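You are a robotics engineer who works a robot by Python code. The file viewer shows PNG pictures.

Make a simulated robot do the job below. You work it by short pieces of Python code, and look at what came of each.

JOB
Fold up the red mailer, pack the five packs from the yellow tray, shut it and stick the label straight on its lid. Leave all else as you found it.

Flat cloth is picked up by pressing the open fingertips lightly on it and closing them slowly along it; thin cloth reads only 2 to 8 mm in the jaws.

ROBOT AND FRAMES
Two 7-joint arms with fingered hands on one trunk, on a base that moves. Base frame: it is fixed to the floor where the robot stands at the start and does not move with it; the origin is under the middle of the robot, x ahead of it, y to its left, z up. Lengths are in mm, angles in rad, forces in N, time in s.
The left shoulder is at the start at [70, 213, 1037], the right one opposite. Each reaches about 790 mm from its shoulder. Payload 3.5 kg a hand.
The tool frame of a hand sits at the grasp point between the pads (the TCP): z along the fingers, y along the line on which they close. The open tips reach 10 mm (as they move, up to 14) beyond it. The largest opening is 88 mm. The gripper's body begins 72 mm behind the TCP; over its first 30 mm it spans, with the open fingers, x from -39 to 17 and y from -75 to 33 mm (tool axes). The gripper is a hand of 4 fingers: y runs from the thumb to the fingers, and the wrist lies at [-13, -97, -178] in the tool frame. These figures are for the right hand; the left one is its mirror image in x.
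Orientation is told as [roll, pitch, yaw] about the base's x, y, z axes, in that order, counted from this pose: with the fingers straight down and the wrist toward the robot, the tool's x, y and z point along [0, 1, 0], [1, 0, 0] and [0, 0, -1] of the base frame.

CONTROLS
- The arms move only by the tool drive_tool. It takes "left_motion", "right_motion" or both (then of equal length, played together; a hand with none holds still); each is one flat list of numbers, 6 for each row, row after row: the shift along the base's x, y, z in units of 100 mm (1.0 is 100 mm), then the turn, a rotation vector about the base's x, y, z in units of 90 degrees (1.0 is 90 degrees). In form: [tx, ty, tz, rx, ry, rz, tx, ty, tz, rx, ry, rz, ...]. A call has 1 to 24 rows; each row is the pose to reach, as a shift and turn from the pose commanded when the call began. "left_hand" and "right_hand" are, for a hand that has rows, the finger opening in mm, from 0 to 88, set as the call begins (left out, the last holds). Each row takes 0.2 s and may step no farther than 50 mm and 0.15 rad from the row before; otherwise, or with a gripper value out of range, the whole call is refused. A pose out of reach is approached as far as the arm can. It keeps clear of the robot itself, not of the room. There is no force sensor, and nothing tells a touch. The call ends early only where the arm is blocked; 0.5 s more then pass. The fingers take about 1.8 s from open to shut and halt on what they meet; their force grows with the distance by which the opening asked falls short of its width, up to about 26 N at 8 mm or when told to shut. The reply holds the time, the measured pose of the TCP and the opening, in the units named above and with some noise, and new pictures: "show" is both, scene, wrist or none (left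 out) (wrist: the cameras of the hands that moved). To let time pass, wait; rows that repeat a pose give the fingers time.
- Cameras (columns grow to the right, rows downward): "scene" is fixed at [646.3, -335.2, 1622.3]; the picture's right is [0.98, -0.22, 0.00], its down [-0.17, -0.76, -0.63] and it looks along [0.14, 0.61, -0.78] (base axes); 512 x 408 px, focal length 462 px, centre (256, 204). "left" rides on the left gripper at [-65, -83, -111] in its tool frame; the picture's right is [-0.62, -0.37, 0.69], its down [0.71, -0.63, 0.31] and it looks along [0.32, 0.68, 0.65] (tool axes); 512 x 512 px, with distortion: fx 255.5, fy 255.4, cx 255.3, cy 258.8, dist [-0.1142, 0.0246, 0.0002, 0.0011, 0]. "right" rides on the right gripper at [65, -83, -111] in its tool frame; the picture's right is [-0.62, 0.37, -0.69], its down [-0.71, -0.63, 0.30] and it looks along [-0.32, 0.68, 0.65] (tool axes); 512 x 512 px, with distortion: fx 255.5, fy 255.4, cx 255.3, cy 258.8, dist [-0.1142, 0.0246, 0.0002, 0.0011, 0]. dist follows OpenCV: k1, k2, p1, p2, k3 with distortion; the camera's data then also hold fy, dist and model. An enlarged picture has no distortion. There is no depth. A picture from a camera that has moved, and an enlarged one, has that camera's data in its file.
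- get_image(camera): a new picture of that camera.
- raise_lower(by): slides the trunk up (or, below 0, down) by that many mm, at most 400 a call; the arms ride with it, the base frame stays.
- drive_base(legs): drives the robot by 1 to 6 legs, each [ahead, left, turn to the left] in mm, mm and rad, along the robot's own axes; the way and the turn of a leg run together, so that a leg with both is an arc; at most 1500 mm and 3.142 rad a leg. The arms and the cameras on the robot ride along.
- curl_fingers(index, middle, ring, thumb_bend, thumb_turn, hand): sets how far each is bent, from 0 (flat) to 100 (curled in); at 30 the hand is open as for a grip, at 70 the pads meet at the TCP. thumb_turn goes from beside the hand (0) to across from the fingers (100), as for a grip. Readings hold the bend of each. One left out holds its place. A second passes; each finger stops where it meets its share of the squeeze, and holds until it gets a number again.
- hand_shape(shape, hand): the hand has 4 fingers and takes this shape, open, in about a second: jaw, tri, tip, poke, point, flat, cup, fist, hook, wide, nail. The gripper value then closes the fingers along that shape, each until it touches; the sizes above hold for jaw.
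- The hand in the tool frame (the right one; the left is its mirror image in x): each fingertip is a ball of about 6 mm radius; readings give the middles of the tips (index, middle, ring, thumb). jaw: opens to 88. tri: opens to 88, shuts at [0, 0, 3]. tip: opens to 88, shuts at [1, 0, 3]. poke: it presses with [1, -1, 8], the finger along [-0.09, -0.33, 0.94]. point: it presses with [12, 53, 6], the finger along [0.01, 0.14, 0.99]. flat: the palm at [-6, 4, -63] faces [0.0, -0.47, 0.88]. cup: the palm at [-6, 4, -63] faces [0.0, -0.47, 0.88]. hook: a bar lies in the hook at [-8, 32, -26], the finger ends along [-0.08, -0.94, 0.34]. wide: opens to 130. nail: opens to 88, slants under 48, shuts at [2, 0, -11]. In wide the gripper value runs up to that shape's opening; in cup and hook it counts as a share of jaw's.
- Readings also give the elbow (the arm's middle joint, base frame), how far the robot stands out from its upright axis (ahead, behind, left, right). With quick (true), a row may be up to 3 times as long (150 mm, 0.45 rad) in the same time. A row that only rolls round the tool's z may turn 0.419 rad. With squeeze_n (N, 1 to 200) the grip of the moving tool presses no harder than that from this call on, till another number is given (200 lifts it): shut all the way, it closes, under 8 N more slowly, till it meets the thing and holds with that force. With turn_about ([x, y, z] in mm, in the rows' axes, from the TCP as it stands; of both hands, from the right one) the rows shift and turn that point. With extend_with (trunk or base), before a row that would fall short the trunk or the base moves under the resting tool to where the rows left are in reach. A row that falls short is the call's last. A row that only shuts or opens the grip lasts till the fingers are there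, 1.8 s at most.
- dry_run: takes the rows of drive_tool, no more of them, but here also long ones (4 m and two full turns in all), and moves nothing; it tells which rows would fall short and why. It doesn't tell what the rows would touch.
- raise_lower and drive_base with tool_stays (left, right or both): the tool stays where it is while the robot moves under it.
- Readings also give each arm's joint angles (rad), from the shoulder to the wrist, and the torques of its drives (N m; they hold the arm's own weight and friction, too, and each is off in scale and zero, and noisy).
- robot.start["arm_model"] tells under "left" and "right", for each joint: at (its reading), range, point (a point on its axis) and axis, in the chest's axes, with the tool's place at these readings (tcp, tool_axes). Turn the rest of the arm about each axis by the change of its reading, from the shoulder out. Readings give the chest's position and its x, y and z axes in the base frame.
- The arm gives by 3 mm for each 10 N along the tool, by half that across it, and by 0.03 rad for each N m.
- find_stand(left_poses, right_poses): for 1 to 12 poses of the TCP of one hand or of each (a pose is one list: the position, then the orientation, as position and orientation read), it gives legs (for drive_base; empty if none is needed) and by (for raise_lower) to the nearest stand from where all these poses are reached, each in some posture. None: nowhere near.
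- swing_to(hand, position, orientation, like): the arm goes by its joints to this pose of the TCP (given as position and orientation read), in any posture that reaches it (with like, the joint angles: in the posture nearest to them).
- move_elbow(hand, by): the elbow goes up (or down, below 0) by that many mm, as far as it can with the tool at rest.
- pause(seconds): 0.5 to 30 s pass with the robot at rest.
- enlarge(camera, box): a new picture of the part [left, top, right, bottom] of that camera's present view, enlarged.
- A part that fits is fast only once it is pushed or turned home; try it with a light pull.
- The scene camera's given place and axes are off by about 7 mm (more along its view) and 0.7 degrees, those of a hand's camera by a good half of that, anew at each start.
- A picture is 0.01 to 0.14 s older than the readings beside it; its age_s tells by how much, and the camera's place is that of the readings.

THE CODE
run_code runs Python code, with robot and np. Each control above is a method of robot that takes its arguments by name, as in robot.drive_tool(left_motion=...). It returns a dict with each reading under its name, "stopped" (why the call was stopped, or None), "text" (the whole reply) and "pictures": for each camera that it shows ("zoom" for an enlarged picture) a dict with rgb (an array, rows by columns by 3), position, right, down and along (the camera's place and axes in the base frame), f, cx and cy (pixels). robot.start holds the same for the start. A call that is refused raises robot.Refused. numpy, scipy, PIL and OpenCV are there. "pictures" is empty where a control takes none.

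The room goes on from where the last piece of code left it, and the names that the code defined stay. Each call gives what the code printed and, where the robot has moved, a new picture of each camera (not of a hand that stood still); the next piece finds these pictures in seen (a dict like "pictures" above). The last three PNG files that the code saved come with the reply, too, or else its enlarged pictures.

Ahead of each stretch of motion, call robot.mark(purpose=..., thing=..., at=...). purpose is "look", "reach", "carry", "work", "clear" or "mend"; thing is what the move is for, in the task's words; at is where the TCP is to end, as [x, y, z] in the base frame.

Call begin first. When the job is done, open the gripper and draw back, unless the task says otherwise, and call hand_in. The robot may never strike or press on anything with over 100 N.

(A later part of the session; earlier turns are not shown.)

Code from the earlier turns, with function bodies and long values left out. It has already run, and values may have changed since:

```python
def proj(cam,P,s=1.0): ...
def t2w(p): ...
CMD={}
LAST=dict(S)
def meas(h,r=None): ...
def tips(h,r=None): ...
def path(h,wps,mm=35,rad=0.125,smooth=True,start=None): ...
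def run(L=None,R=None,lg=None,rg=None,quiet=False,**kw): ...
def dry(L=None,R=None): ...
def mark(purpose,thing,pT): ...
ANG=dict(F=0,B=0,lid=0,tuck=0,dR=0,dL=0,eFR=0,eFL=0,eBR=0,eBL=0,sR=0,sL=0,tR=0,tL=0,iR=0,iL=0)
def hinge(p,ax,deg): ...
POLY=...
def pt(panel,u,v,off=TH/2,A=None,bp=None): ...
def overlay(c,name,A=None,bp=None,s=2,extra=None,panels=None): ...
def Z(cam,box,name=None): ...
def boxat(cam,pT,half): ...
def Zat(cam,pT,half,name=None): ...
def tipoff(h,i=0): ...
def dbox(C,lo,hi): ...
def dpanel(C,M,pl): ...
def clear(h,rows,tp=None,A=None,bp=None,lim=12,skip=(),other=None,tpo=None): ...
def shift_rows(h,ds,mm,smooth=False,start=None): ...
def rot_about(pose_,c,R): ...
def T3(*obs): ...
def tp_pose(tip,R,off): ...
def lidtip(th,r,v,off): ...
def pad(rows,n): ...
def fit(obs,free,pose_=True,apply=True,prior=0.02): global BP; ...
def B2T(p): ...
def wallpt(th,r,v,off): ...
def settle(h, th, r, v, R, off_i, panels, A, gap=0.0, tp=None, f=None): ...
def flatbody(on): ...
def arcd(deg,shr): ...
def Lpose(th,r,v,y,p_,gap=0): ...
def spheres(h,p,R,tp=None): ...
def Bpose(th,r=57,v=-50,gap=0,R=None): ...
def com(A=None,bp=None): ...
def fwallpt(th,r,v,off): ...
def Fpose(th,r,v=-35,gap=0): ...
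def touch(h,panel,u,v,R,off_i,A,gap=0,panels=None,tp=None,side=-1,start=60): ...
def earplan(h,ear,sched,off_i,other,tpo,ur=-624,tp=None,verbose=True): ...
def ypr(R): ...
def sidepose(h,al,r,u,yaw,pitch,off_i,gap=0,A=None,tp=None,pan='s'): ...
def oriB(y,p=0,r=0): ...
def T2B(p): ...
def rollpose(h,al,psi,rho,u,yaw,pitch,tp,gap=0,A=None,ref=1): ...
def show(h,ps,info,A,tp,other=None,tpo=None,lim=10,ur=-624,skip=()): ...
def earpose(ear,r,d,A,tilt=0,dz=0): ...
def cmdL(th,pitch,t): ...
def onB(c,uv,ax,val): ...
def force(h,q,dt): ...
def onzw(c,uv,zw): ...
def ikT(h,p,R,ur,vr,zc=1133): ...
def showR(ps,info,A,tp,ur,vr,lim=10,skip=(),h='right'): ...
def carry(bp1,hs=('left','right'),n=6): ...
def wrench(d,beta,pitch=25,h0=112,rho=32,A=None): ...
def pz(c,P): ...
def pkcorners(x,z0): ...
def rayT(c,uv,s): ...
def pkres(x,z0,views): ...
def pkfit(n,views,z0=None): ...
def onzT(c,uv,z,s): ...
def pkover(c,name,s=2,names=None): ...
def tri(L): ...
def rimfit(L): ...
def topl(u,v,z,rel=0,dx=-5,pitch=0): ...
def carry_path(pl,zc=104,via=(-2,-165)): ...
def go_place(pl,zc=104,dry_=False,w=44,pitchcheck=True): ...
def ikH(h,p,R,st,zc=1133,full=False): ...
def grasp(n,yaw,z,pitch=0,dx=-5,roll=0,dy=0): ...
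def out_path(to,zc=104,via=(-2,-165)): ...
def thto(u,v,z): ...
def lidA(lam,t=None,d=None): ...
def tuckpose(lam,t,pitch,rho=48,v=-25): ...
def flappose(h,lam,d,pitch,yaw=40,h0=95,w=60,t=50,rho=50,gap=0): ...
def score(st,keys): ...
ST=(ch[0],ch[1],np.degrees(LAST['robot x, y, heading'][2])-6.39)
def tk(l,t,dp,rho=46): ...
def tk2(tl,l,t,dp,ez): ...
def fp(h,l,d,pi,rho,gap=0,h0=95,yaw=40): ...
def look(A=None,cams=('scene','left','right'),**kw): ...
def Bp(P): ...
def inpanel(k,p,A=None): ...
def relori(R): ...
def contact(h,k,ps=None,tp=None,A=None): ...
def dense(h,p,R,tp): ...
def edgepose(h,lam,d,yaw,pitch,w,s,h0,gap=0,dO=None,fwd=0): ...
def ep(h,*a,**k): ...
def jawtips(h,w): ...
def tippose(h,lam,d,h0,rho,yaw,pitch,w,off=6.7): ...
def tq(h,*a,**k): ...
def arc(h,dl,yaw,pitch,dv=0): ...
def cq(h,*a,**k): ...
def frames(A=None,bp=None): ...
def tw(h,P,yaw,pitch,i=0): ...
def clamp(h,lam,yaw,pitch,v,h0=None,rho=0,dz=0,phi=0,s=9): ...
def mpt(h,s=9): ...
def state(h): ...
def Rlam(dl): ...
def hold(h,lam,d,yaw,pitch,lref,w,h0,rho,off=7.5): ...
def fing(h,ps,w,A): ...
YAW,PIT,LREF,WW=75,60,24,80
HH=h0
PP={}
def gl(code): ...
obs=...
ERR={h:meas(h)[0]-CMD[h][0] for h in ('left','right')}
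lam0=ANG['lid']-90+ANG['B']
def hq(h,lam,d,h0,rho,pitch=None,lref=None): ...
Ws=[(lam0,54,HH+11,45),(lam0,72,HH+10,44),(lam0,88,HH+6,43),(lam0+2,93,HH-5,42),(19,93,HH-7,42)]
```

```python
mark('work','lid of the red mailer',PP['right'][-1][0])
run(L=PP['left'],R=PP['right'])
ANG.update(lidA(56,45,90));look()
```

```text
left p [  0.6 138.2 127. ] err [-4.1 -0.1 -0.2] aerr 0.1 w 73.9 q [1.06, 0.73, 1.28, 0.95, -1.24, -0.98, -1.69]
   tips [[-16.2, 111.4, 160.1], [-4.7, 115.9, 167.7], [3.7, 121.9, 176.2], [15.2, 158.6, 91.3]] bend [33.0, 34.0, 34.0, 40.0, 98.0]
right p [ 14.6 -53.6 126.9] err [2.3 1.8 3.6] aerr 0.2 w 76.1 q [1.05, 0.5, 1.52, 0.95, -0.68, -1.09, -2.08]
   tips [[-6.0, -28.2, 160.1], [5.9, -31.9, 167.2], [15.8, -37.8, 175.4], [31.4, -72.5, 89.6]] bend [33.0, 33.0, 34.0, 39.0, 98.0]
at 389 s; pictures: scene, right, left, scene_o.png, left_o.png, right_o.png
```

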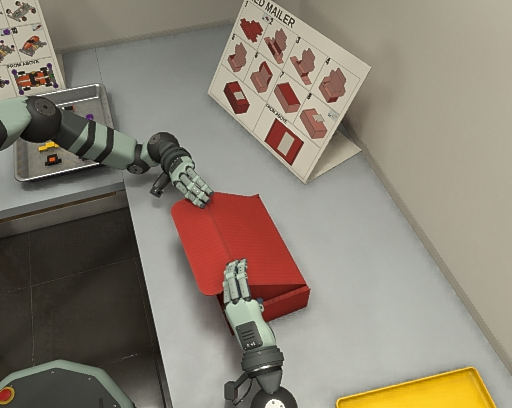

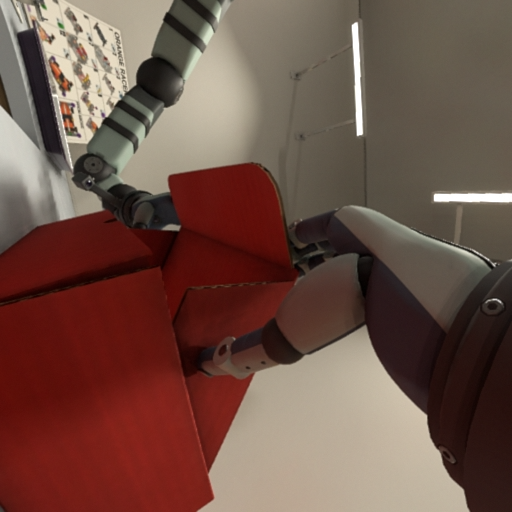

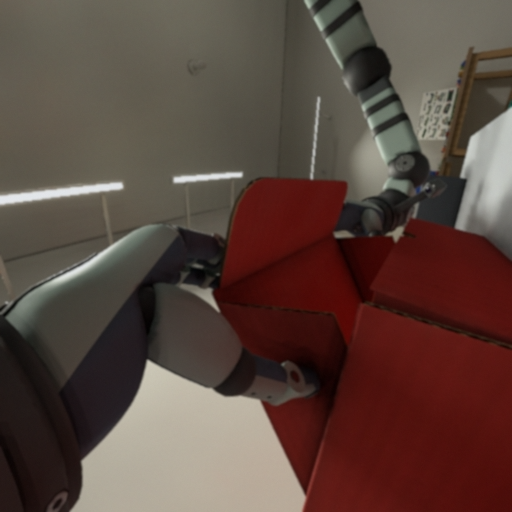

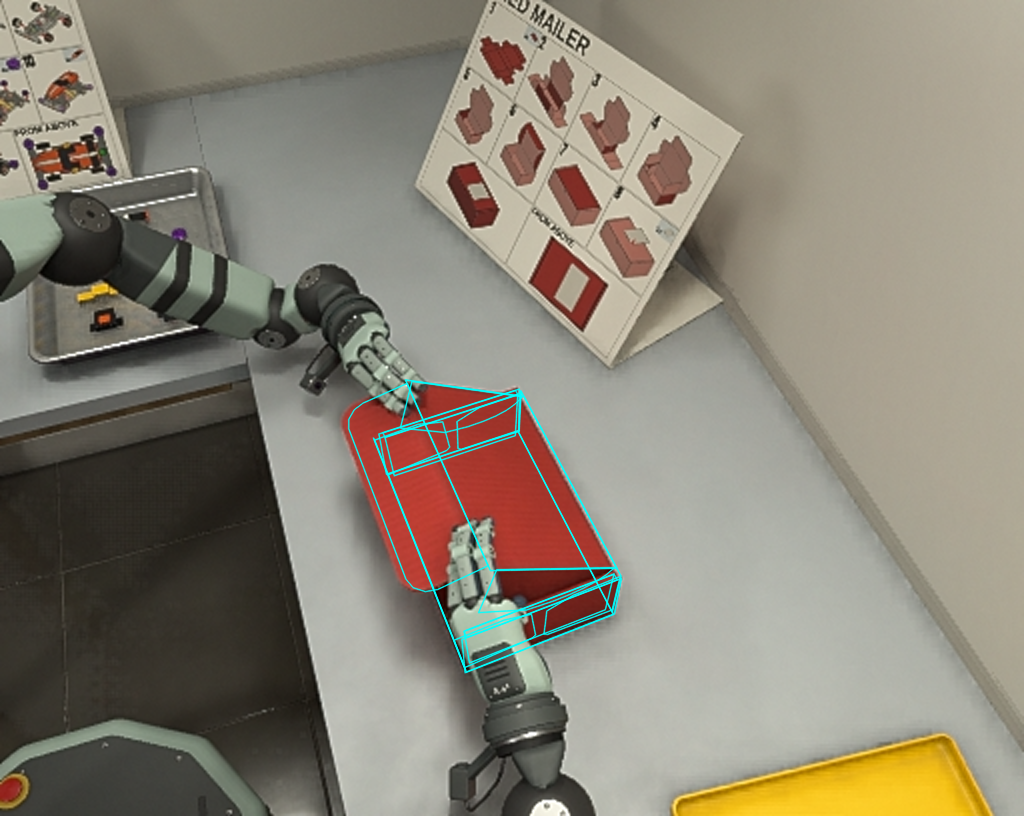

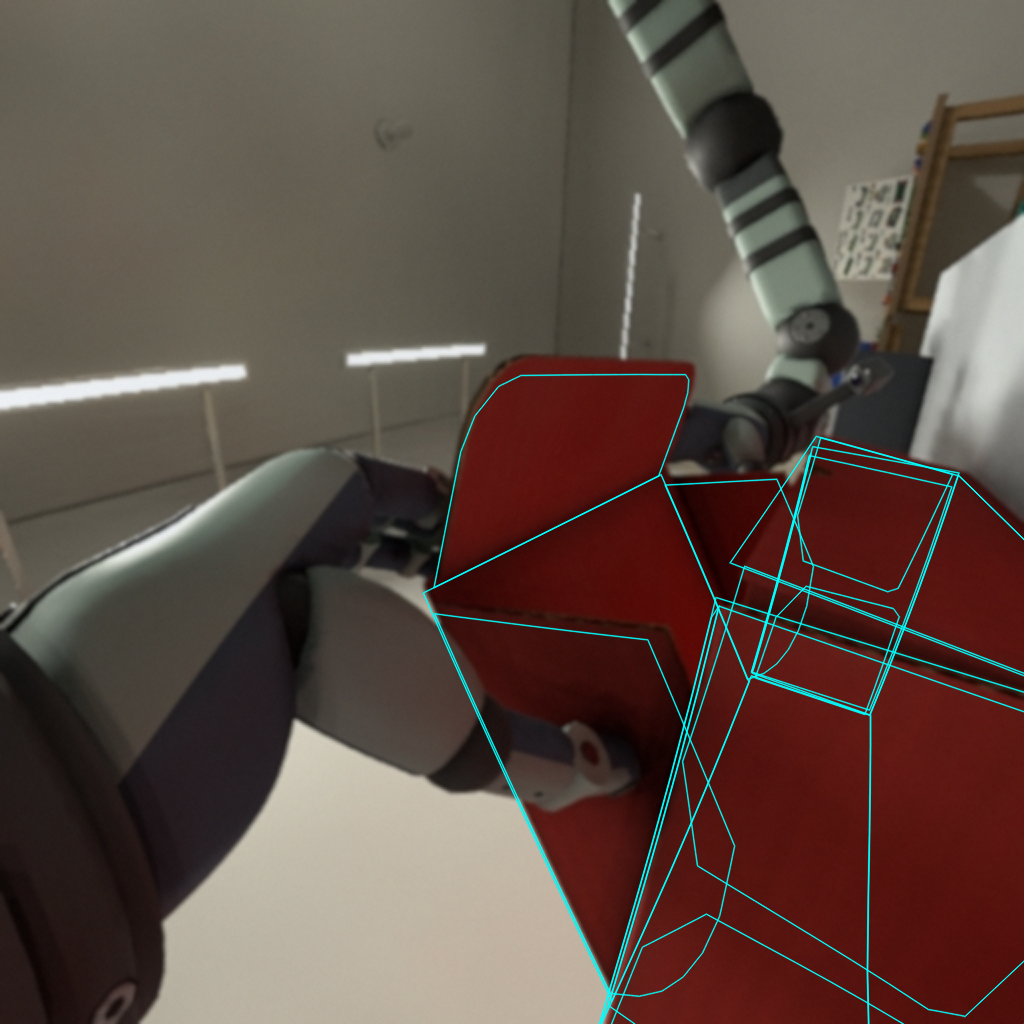

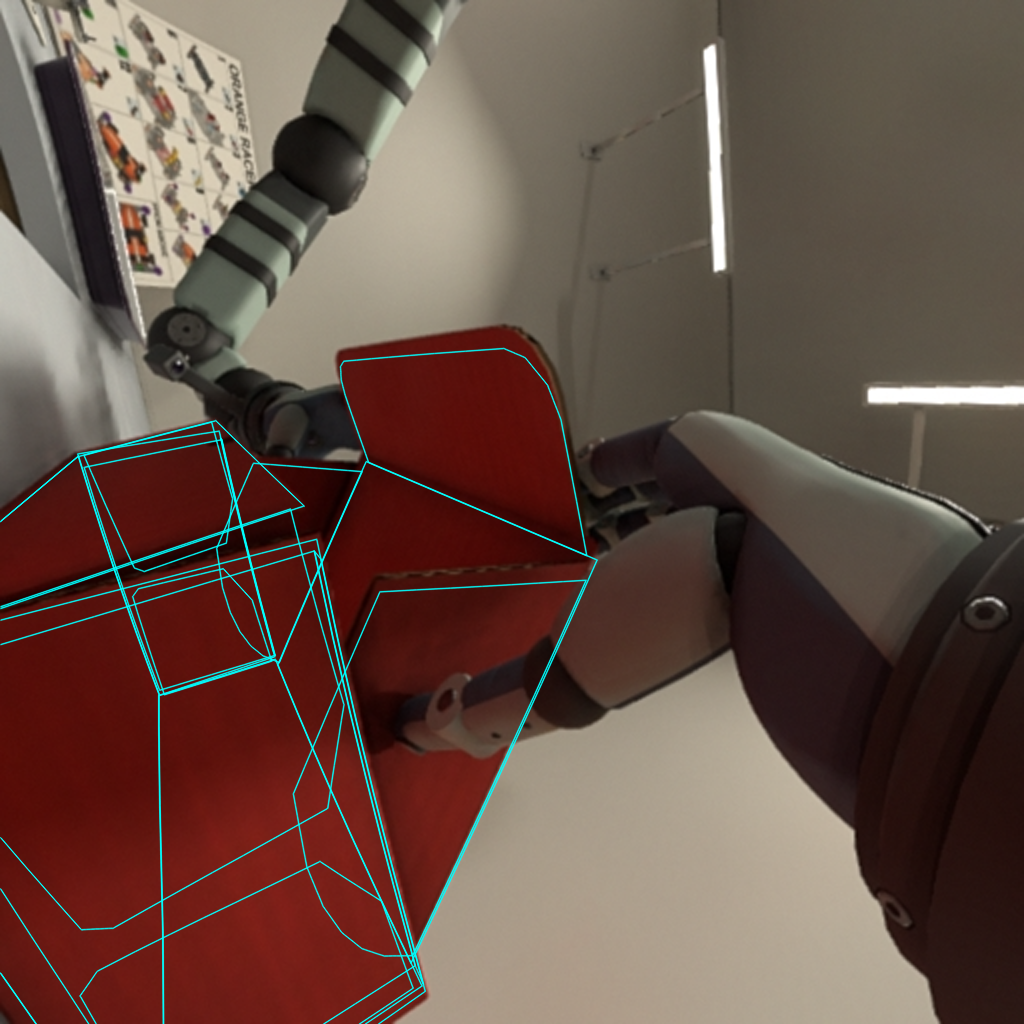

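```python
obs=[(c_left,('lid',298.7,109.8),(425,586)),(c_left,('dL',270,173),(667,627)),(c_left,('dR',270,-173),(783,475)),(c_left,('sL',-77.7,194),(724,605)),(c_left,('lid',298.7,-109.8),(665,477)),
(c_right,('lid',298.7,-109.8),(594,552)),(c_right,('dR',270,-173),(376,577)),(c_right,('dL',270,173),(250,460)),(c_right,('sR',77.7,-194),(427,995)),(c_right,('sR',-77.7,-194),(319,537)),(c_right,('sL',-77.7,120.7),(79,454)),
(c_scene,('sR',77.7,-120.7),(616,612)),(c_scene,('sR',77.7,-194),(620,576)),(c_scene,('sL',77.7,194),(519,388))]
fit(obs,['lid'])
for t in (38,40,42,44):
    A=dict(tuck=t);print(t,[proj(c_,t2w(pt('tuck',365,v_,0,A)),2)[0].round(0) for c_,v_ in ((c_left,84),(c_left,-84),(c_right,-84),(c_right,84))])
for yaw,pi,w,z in [(-80,30,30,48),(-87,15,70,50),(-87,25,60,48),(-75,30,30,48),(-70,35,30,48),(-60,35,30,48)]:
    tp=jawtips('left',w)
    for vv in (20,45):
        for u in np.arange(130,70,-0.5):
            ps=(B2T([u,vv,z]),oriB(yaw,pi));C,rr,N=dense('left',*ps,tp);F=frames();dd=np.min([dpanel(C,F[k],POLY[k])-rr for k in ('B','lid','sL','tL')],0)
            if dd.min()<=0: break
        T_=tp@ps[1].T+ps[0];print((yaw,pi,w,z,vv),'u',u,N[dd.argmin()],ikH('left',*ps,ST,1130),'idx',T2B(T_[0]).round(0),'th',T2B(T_[3]).round(0),end=' ');clear('left',[ps],tp,lim=10,skip=('B','eBL','eBR','iL','base'))
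```

```text
lid 298.7 109.8 1.0;   dL 270 173 3.5;   dR 270 -173 2.5;   sL -77.7 194 2.6;   lid 298.7 -109.8 3.0;   lid 298.7 -109.8 1.5;   dR 270 -173 3.6;   dL 270 173 1.1;   sR 77.7 -194 1.7;   sR -77.7 -194 0.5;   sL -77.7 120.7 1.5;   sR 77.7 -120.7 2.8;   sR 77.7 -194 1.7;   sL 77.7 194 1.4;
pose [44.6 45.7  3.9] {'lid': 58.3}
38 [array([507., 363.]), array([677., 368.]), array([518., 338.]), array([352., 355.])]
40 [array([513., 365.]), array([681., 369.]), array([511., 339.]), array([348., 355.])]
42 [array([520., 366.]), array([685., 370.]), array([505., 341.]), array([344., 356.])]
44 [array([526., 368.]), array([689., 372.]), array([499., 343.]), array([340., 357.])]
(-80, 30, 30, 48, 20) u 110.0 tbase 26/0.16 idx [108.  -0.  56.] th [107.  38.  36.] left 1 rows; near: {'lid': (-0.2, 'tbase', 0)}
(-80, 30, 30, 48, 45) u 110.0 tbase 26/0.16 idx [108.  25.  56.] th [107.  63.  36.] left 1 rows; near: {'lid': (-0.2, 'tbase', 0), 'dL': (0.7, 'tbase', 0), 'sL': (3.8, 'tbase', 0), 'tL': (4.8, 'tbase', 0)}
(-87, 15, 70, 50, 20) u 94.5 t0.33 23/0.16 idx [ 92. -20.  58.] th [92. 60. 38.] left 1 rows; near: {'lid': (-0.2, 't0.33', 0)}
(-87, 15, 70, 50, 45) u 94.5 t0.33 23/0.16 idx [92.  5. 58.] th [92. 85. 38.] left 1 rows; near: {'lid': (-0.2, 't0.33', 0), 'dL': (7.8, 't0.33', 0)}
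(-87, 25, 60, 48, 20) u 97.0 t0.33 27/0.16 idx [ 94. -14.  61.] th [95. 52. 31.] left 1 rows; near: {'lid': (0.3, 't0.33', 0)}
(-87, 25, 60, 48, 45) u 97.0 t0.33 27/0.16 idx [94. 11. 61.] th [95. 77. 31.] left 1 rows; near: {'lid': (0.3, 't0.33', 0), 'dL': (0.7, 'tbase', 0), 'sL': (5.3, 'tbase', 0), 'tL': (4.8, 'tbase', 0)}
(-75, 30, 30, 48, 20) u 115.5 tbase 21/0.16 idx [116.  -0.  56.] th [111.  37.  36.] left 1 rows; near: {'lid': (-0.2, 'tbase', 0), 'dL': (6.3, 'cam', 0)}
(-75, 30, 30, 48, 45) u 115.5 tbase 21/0.16 idx [116.  25.  56.] th [111.  62.  36.] left 1 rows; near: {'lid': (-0.2, 'tbase', 0), 'dL': (0.8, 'tbase', 0), 'sL': (4.7, 'tbase', 0), 'tL': (5.3, 'tbase', 0)}
(-70, 35, 30, 48, 20) u 130.0 cam 23/0.16 idx [132.   1.  58.] th [124.  36.  34.] left 1 rows; near: {'lid': (5.0, 'tbase', 0), 'dL': (1.1, 'cam', 0), 'sL': (-0.0, 'cam', 0), 'tL': (-0.0, 'cam', 0)}
(-70, 35, 30, 48, 45) u 124.5 tbase 20/0.16 idx [126.  26.  58.] th [119.  61.  34.] left 1 rows; near: {'lid': (-0.4, 'tbase', 0), 'dL': (1.2, 'tbase', 0), 'sL': (4.3, 'tbase', 0), 'tL': (5.6, 'tbase', 0)}
(-60, 35, 30, 48, 20) u 130.0 brk 8/0.16 idx [135.   1.  58.] th [122.  34.  34.] left 1 rows; near: {'lid': (-5.5, 'brk', 0), 'dL': (-20.5, 'cam', 0), 'eFL': (8.6, 'cam', 0), 'sL': (-1.7, 'cam', 0), 'tL': (-3.5, 'cam', 0)}
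(-60, 35, 30, 48, 45) u 130.0 tbase 8/0.16 idx [135.  26.  58.] th [122.  59.  34.] left 1 rows; near: {'lid': (-5.1, 'tbase', 0), 'dL': (-2.0, 'tbase', 0), 'sL': (2.0, 'cam', 0), 'tL': (2.0, 'cam', 0)}
at 389 s; pictures: none, as the robot has not moved
```

```python
ANG['tuck']=43
def mind(h,ps,tp,keys,A=None):
    C,rr,N=dense(h,*ps,tp);F=frames(A);D=np.array([dpanel(C,F[k],POLY[k])-rr for k in keys]);i,j=np.unravel_index(D.argmin(),D.shape);return round(float(D[i,j]),1),keys[i],N[j]
for yaw,pi,w,zi in [(-45,35,50,58),(-45,30,60,56),(-55,35,50,56),(-55,30,60,54),(-35,30,60,56),(-40,25,66,54),(-45,25,66,52),(-50,40,50,58),(-35,35,60,60)]:
    tp=jawtips('left',w);R=oriB(yaw,pi);T_=Bp(tp@R.T+B2T([0,0,0]))
    p=np.array([87.5-T_[0][0],129.5-T_[3][1],zi-T_[0][2]]);ps=(B2T(p),R);T_=Bp(tp@R.T+ps[0])
    print((yaw,pi,w),p.round(0),ikH('left',*ps,ST,1130),'idx',T_[0].round(0),'mid',T_[1].round(0),'th',T_[3].round(0),[mind('left',ps,tp,[k]) for k in ('B','lid','sL','tL','dL')],end=' ');clear('left',[ps],tp,lim=25,skip=tuple(POLY))
```

```text
(-45, 35, 50) [ 72. 112.  42.] 0/0.49 idx [87. 89. 58.] mid [98. 99. 57.] th [ 54. 129.  23.] [(-8.0, 'B', 'i0.8-'), (-8.6, 'lid', 'i0.8-'), (1.7, 'sL', 't1'), (4.3, 'tL', 'm0.6'), (-3.3, 'dL', 'i0.6-')] left 1 rows; near: {'table': (16.9, 't1', 0)}
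(-45, 30, 60) [ 68. 108.  40.] 0/0.55 idx [87. 81. 56.] mid [98. 91. 55.] th [ 46. 130.  21.] [(-7.9, 'B', 'i0.8-'), (-8.7, 'lid', 'i0.6'), (1.7, 'sL', 't1'), (7.9, 'tL', 'm0.33'), (0.9, 'dL', 'i0.33-')] left 1 rows; near: {'table': (14.5, 't1', 0)}
(-55, 35, 50) [ 76. 109.  40.] 0/0.51 idx [87. 84. 56.] mid [99. 92. 55.] th [ 62. 130.  21.] [(-8.2, 'B', 'i0.8-'), (-8.8, 'lid', 'i0.6'), (1.7, 'sL', 't1'), (5.4, 'tL', 'i0.6-'), (-2.2, 'dL', 'i0.6-')] left 1 rows; near: {'table': (14.9, 't1', 0)}
(-55, 30, 60) [ 73. 104.  38.] 0/0.53 idx [88. 75. 54.] mid [99. 83. 53.] th [ 55. 130.  19.] [(-8.2, 'B', 'i0.8-'), (-8.3, 'lid', 'i0.6-'), (1.7, 'sL', 't1'), (9.9, 'tL', 'm0.33'), (2.9, 'dL', 'i0.33-')] left 1 rows; near: {'table': (12.5, 't1', 0)}
(-35, 30, 60) [ 64. 112.  40.] 0/0.63 idx [88. 89. 56.] mid [ 96. 100.  55.] th [ 39. 130.  21.] [(-8.4, 'B', 'i0.8-'), (-9.1, 'lid', 'i0.6-'), (1.7, 'sL', 't1'), (0.9, 'tL', 'm0.6'), (-3.4, 'dL', 'm0.6')] left 1 rows; near: {'table': (14.5, 't1', 0)}
(-40, 25, 66) [ 63. 107.  40.] 0/0.63 idx [88. 80. 54.] mid [97. 90. 53.] th [ 36. 129.  22.] [(-8.1, 'B', 'i0.8-'), (-9.0, 'lid', 'i0.6-'), (1.7, 'sL', 't1'), (4.6, 'tL', 'tbase'), (2.5, 'dL', 'm0.6')] left 1 rows; near: {'table': (15.6, 't1', 0)}
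(-45, 25, 66) [ 65. 105.  38.] 0/0.62 idx [88. 75. 52.] mid [98. 85. 51.] th [ 40. 129.  20.] [(-8.4, 'B', 'i0.8-'), (-8.4, 'lid', 'i0.6-'), (1.7, 'sL', 't1'), (5.9, 'tL', 'tbase'), (3.3, 'dL', 'm0.33')] left 1 rows; near: {'table': (13.6, 't1', 0)}
(-50, 40, 50) [ 75. 112.  40.] 0/0.43 idx [87. 89. 58.] mid [99. 98. 57.] th [ 60. 130.  19.] [(-8.0, 'B', 'i0.8-'), (-8.6, 'lid', 'i0.6'), (1.7, 'sL', 't1'), (1.3, 'tL', 'i0.6-'), (-6.7, 'dL', 'i0.6-')] left 1 rows; near: {'table': (12.5, 't1', 0)}
(-35, 35, 60) [ 65. 113.  41.] 0/0.55 idx [88. 91. 60.] mid [ 96. 102.  59.] th [ 41. 130.  19.] [(-7.7, 'B', 'i0.8'), (-9.0, 'lid', 'i0.6'), (0.4, 'sL', 'm0.6'), (-0.3, 'tL', 'm0.6'), (-4.8, 'dL', 'i0.33')] left 1 rows; near: {'table': (13.2, 't1', 0)}
at 389 s; pictures: none, as the robot has not moved
```

```python
for yaw,pi,w,zi in [(-45,30,40,56),(-45,22,40,52),(-35,22,40,52),(-35,15,40,50),(-30,20,44,52),(-55,25,40,52),(-40,25,36,54)]:
    tp=jawtips('left',w);R=oriB(yaw,pi);T_=Bp(tp@R.T+B2T([0,0,0]))
    for u in np.arange(120,85,-0.5):
        p=np.array([u-T_[0][0],129.5-T_[3][1],zi-T_[0][2]]);ps=(B2T(p),R);m_=mind('left',ps,tp,['B','lid','dL','tL'])
        if m_[0]<=-0.5: break
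    T_=Bp(tp@R.T+ps[0])
    print((yaw,pi,w),p.round(0),ikH('left',*ps,ST,1130),'idx',T_[0].round(0),'mid',T_[1].round(0),'th',T_[3].round(0),[mind('left',ps,tp,[k]) for k in ('B','lid','sL','tL','dL')],end=' ');clear('left',[ps],tp,lim=25,skip=tuple(POLY))
```

```text
(-45, 30, 40) [ 83. 114.  45.] 0/0.55 idx [96. 93. 56.] mid [107. 103.  55.] th [ 68. 129.  31.] [(-0.8, 'B', 'i0.6'), (-0.8, 'lid', 'i0.6'), (1.7, 'sL', 't1'), (7.7, 'tL', 'i0.6-'), (2.0, 'dL', 'i0.6-')] left 1 rows; near: {'table': (24.5, 't1', 0)}
(-45, 22, 40) [ 81. 113.  45.] 0/0.65 idx [96. 91. 52.] mid [106. 101.  51.] th [ 64. 129.  33.] [(-0.5, 'B', 'i0.6'), (-0.5, 'lid', 'i0.6'), (1.7, 'sL', 't1'), (10.9, 'tL', 't0.33'), (5.1, 'dL', 'i0.6-')] left 1 rows; near: {}
(-35, 22, 40) [ 78. 116.  45.] 0/0.59 idx [96. 97. 52.] mid [104. 109.  51.] th [ 59. 130.  33.] [(-0.9, 'B', 'i0.6'), (-0.9, 'lid', 'i0.6'), (1.7, 'sL', 't1'), (7.3, 'tL', 't0.33'), (2.1, 'dL', 'i0.6-')] left 1 rows; near: {}
(-35, 15, 40) [102. 115.  46.] 0/0.56 idx [120.  96.  50.] mid [128. 108.  49.] th [ 81. 130.  37.] [(4.7, 'B', 't1'), (-2.6, 'lid', 'cam'), (2.3, 'sL', 't1'), (4.8, 'tL', 't0.33'), (-4.1, 'dL', 'cam')] left 1 rows; near: {}
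(-30, 20, 44) [ 99. 116.  45.] 0/0.56 idx [120.  98.  52.] mid [127. 110.  51.] th [ 76. 130.  34.] [(4.2, 'B', 't1'), (4.1, 'lid', 'cam'), (1.7, 'sL', 't1'), (4.0, 'tL', 't0.33'), (-11.1, 'dL', 'cam')] left 1 rows; near: {}
(-55, 25, 40) [ 85. 110.  43.] 0/0.56 idx [95. 87. 52.] mid [107.  95.  51.] th [ 72. 129.  31.] [(-0.6, 'B', 'i0.6'), (-0.6, 'lid', 'i0.6'), (1.7, 'sL', 't1'), (11.5, 'tL', 'i0.6-'), (5.5, 'dL', 'i0.6-')] left 1 rows; near: {'table': (24.6, 't1', 0)}
(-40, 25, 36) [ 81. 116.  46.] 0/0.64 idx [96. 97. 54.] mid [105. 108.  53.] th [ 65. 129.  34.] [(-0.7, 'B', 'i0.6'), (-0.7, 'lid', 'i0.6'), (1.7, 'sL', 't1'), (7.6, 'tL', 'i0.6-'), (2.1, 'dL', 'i0.6-')] left 1 rows; near: {}
at 389 s; pictures: none, as the robot has not moved
```

```python
ERR={h:meas(h)[0]-CMD[h][0] for h in ('left','right')}
for h in PP:
    sg=1 if h=='left' else -1;tp=jawtips(h,80);I=T2B(CMD[h][0]+ERR[h]+CMD[h][1]@tp[0])
    Ra=Rlam(-6)@CMD[h][1];Rb=Rlam(14)@oriB(-sg*66,46)
    def at(P,R): ps=tp_pose(B2T(P),R,tp[0]);return (ps[0]-ERR[h],R)
    W=[at(I+[7,sg*8,12],Ra),at(I+[30 if h=='left' else 22,sg*52,32 if h=='left' else 42],Rb)]
    PP[h]=path(h,W,mm=20,rad=0.11)
    print([(T2B(p+ERR[h]+R@tp[0]).round(0).tolist(),T2B(p+ERR[h]+R@tp[3]).round(0).tolist()) for p,R in PP[h]])
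    clear(h,[(p+ERR[h],R) for p,R in PP[h]],tp,lim=12)
dry(L=PP['left'],R=PP['right'])
```

```text
[([-50.0, 77.0, 172.0], [-21.0, 124.0, 98.0]), ([-44.0, 85.0, 180.0], [-24.0, 136.0, 105.0]), ([-38.0, 95.0, 186.0], [-26.0, 150.0, 112.0]), ([-32.0, 107.0, 190.0], [-29.0, 166.0, 119.0]), ([-27.0, 122.0, 193.0], [-32.0, 183.0, 123.0])]
left 5 rows; near: {'lid': (9.8, 'i1', 0), 'tuck': (9.8, 'i1', 0), 'dL': (8.0, 't1', 0)}
[([-49.0, -79.0, 172.0], [-20.0, -126.0, 97.0]), ([-44.0, -87.0, 181.0], [-24.0, -138.0, 107.0]), ([-40.0, -97.0, 189.0], [-29.0, -152.0, 116.0]), ([-37.0, -109.0, 196.0], [-34.0, -167.0, 125.0]), ([-34.0, -123.0, 203.0], [-39.0, -185.0, 133.0])]
right 5 rows; near: {'lid': (9.4, 'i1', 0), 'tuck': (9.4, 'i1', 0), 'dR': (9.8, 't1', 0)}
5 rows: every row is in reach
left fingertips at the last pose, as now bent (base frame): [[688.0, 256.0, 974.0], [700.0, 264.0, 977.0], [709.0, 273.0, 982.0], [672.0, 313.0, 907.0]]
right fingertips at the last pose, as now bent (base frame): [[722.0, 14.0, 984.0], [736.0, 11.0, 987.0], [748.0, 6.0, 992.0], [728.0, -46.0, 916.0]]
at 389 s; pictures: scene
```

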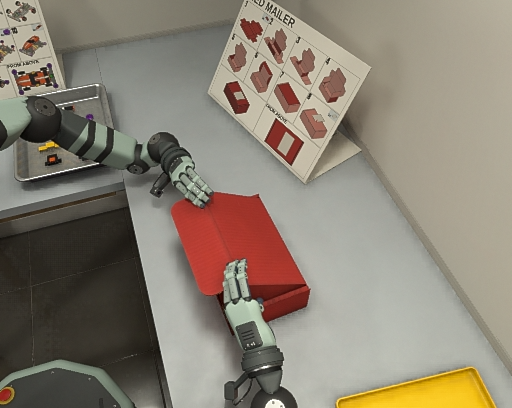

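```python
mark('clear','lid of the red mailer',PP['right'][2][0])
run(L=PP['left'][:3],R=PP['right'][:3])
look()
```

```text
left p [  6.7 168.3 152.4] err [-2.8 -0.   1.1] aerr 0.2 w 82.1 q [1.4, 0.94, 0.94, 1.3, -1.0, -0.72, -1.69]
   tips [[1.8, 138.2, 186.6], [14.3, 143.8, 191.4], [23.9, 150.4, 198.0], [9.9, 192.7, 112.8]] bend [33.0, 34.0, 34.0, 22.0, 97.0]
right p [ 18.4 -81.3 155.6] err [0.7 3.2 4.8] aerr 0.3 w 79.3 q [1.25, 0.72, 1.35, 1.29, -0.53, -0.78, -1.95]
   tips [[9.1, -53.1, 187.0], [22.1, -55.8, 194.4], [33.1, -62.3, 200.6], [24.8, -105.6, 116.7]] bend [34.0, 33.0, 34.0, 35.0, 98.0]
at 391 s; pictures: scene, right, left, scene_o.png, left_o.png, right_o.png
```

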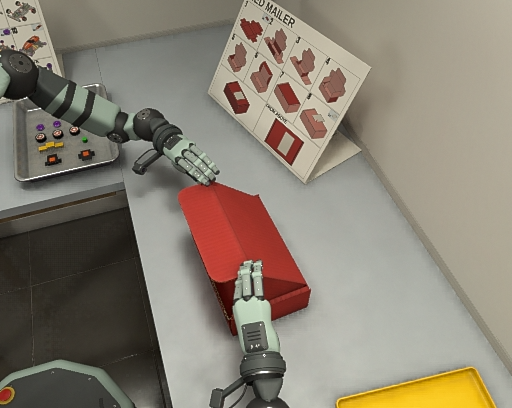

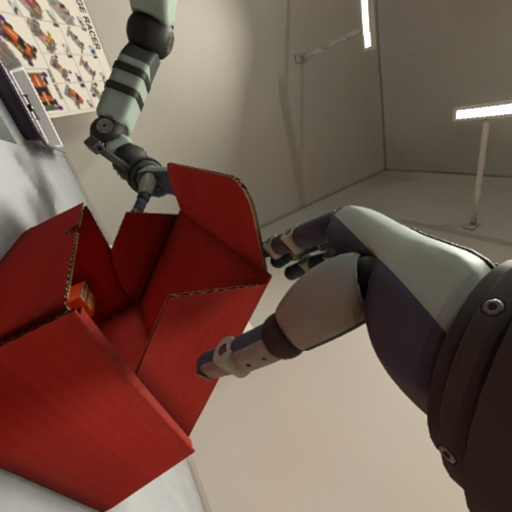

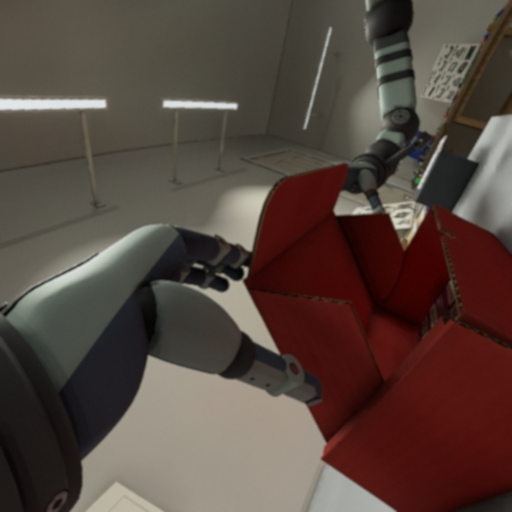

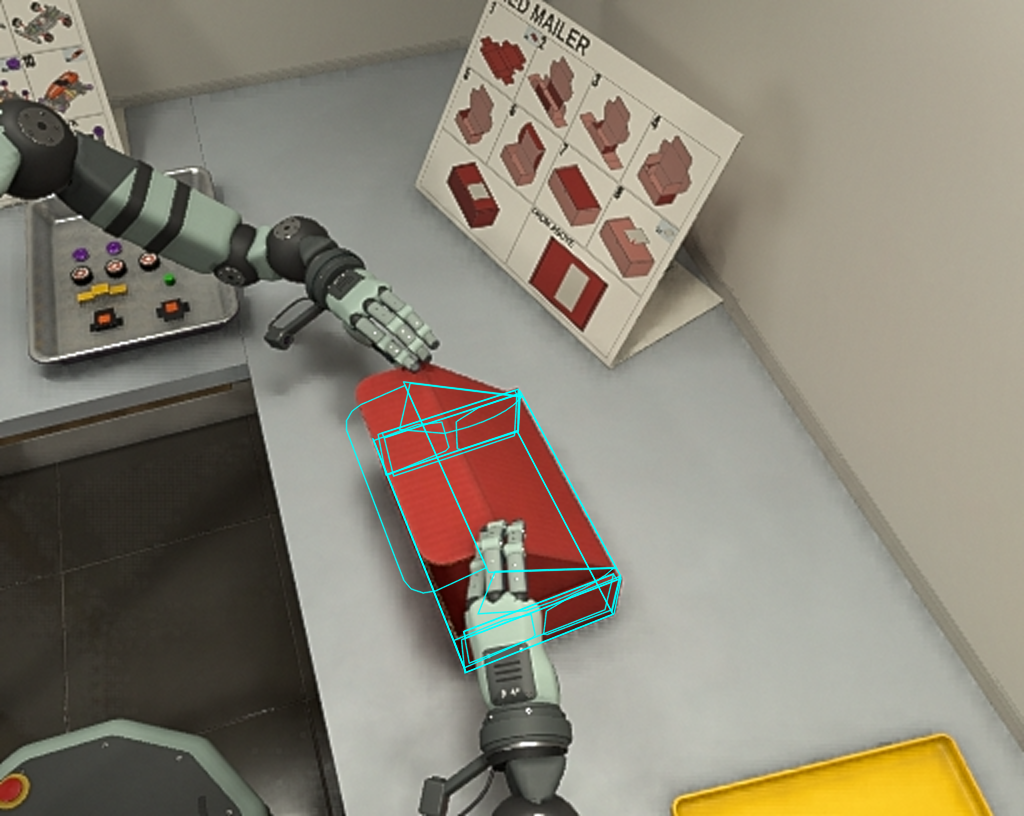

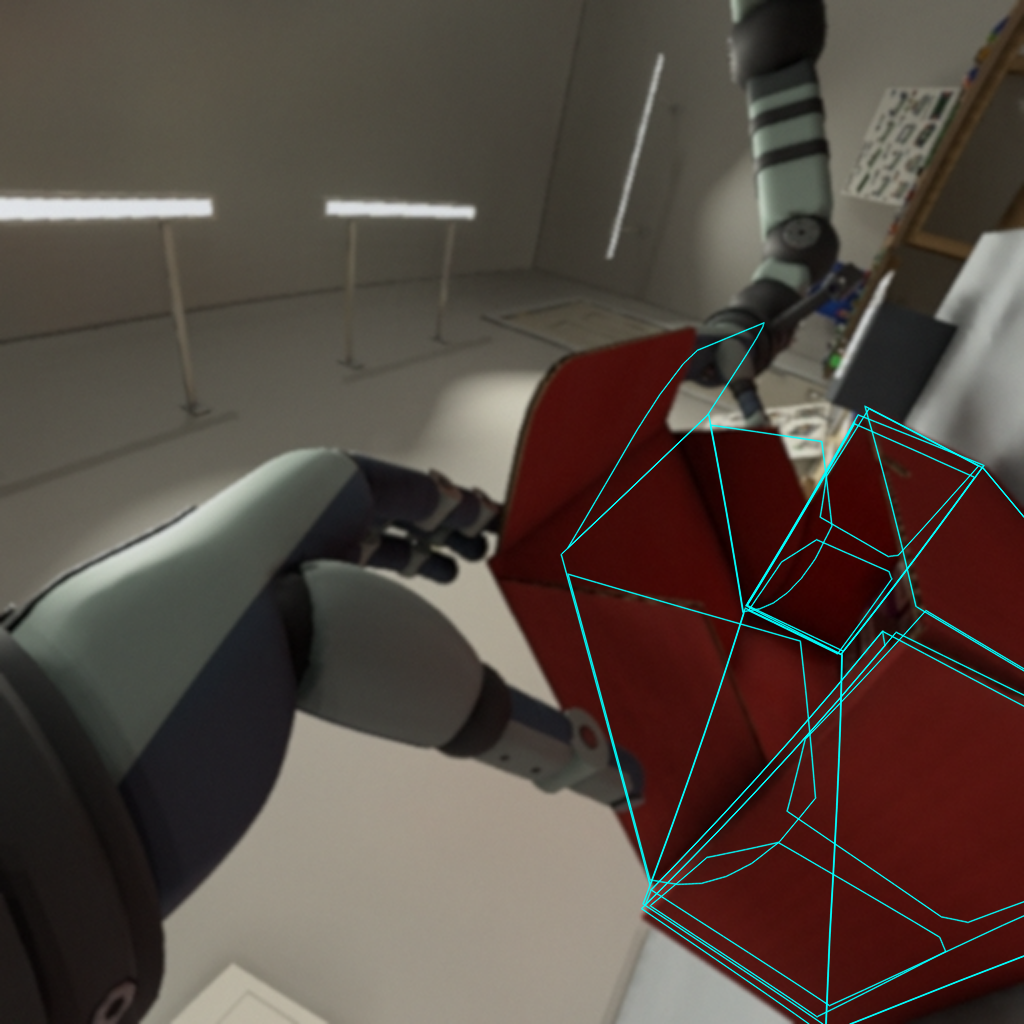

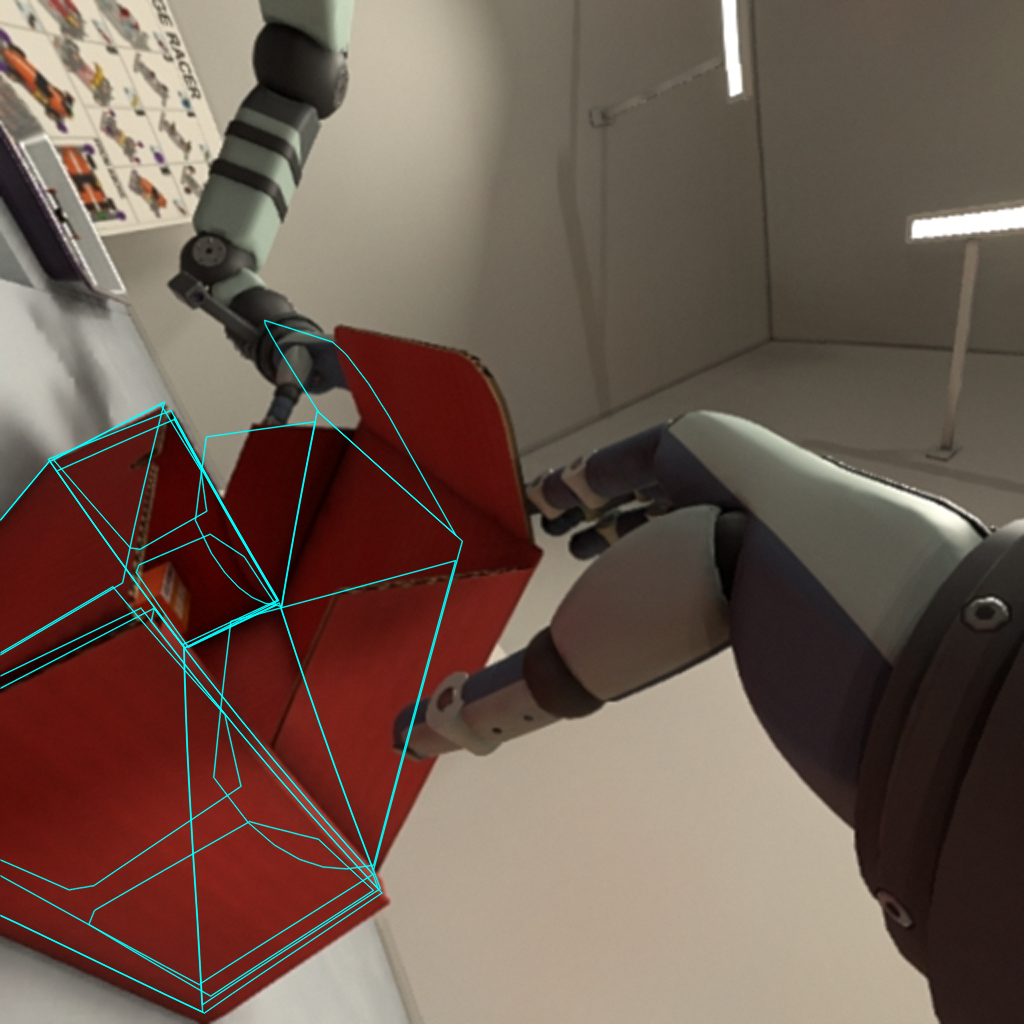

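```python
obs=[(c_left,('lid',298.7,109.8),(488,562)),(c_left,('dL',270,173),(701,606)),(c_left,('dR',270,-173),(771,428)),(c_left,('sL',77.7,194),(643,916)),(c_left,('dR',291.5,-109),(672,431)),
(c_right,('lid',298.7,-109.8),(542,552)),(c_right,('dR',270,-173),(338,595)),(c_right,('dL',270,173),(254,425)),(c_right,('sR',77.7,-194),(388,900)),(c_right,('sL',-77.7,120.7),(48,460)),(c_right,('dL',291.5,109),(356,429)),
(c_scene,('sR',77.7,-120.7),(616,612)),(c_scene,('sR',77.7,-194),(620,576)),(c_scene,('sL',77.7,194),(519,388))]
ANG.update(lidA(45,43,88))
fit(obs,['lid'])
for h in ('left','right'): print(h,fing(h,meas(h),80,None))
look(cams=('left','right'));Zat('right',tips('right')[0],30,'zr.png')
```

```text
lid 298.7 109.8 0.5;   dL 270 173 1.5;   dR 270 -173 2.5;   sL 77.7 194 3.3;   dR 291.5 -109 4.4;   lid 298.7 -109.8 2.7;   dR 270 -173 0.9;   dL 270 173 1.5;   sR 77.7 -194 3.3;   sL -77.7 120.7 1.3;   dL 291.5 109 2.4;   sR 77.7 -120.7 2.5;   sR 77.7 -194 2.1;   sL 77.7 194 2.2;
pose [44.4 44.9  4.2] {'lid': 46.5}
left ({'tuck': (0.3, 'i1'), 'lid': (4.9, 'i1'), 'dL': (12.0, 'm1')}, [[9.0, 96.0, -7.0], [-3.0, 100.0, -12.0], [-14.0, 107.0, -19.0]])
right ({'tuck': (3.3, 'i1'), 'lid': (8.2, 'm1'), 'dR': (16.9, 'm1')}, [[16.0, -94.0, -10.0], [3.0, -98.0, -15.0], [-7.0, -106.0, -22.0]])
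at 391 s; pictures: left_o.png, right_o.png, zr.png
```

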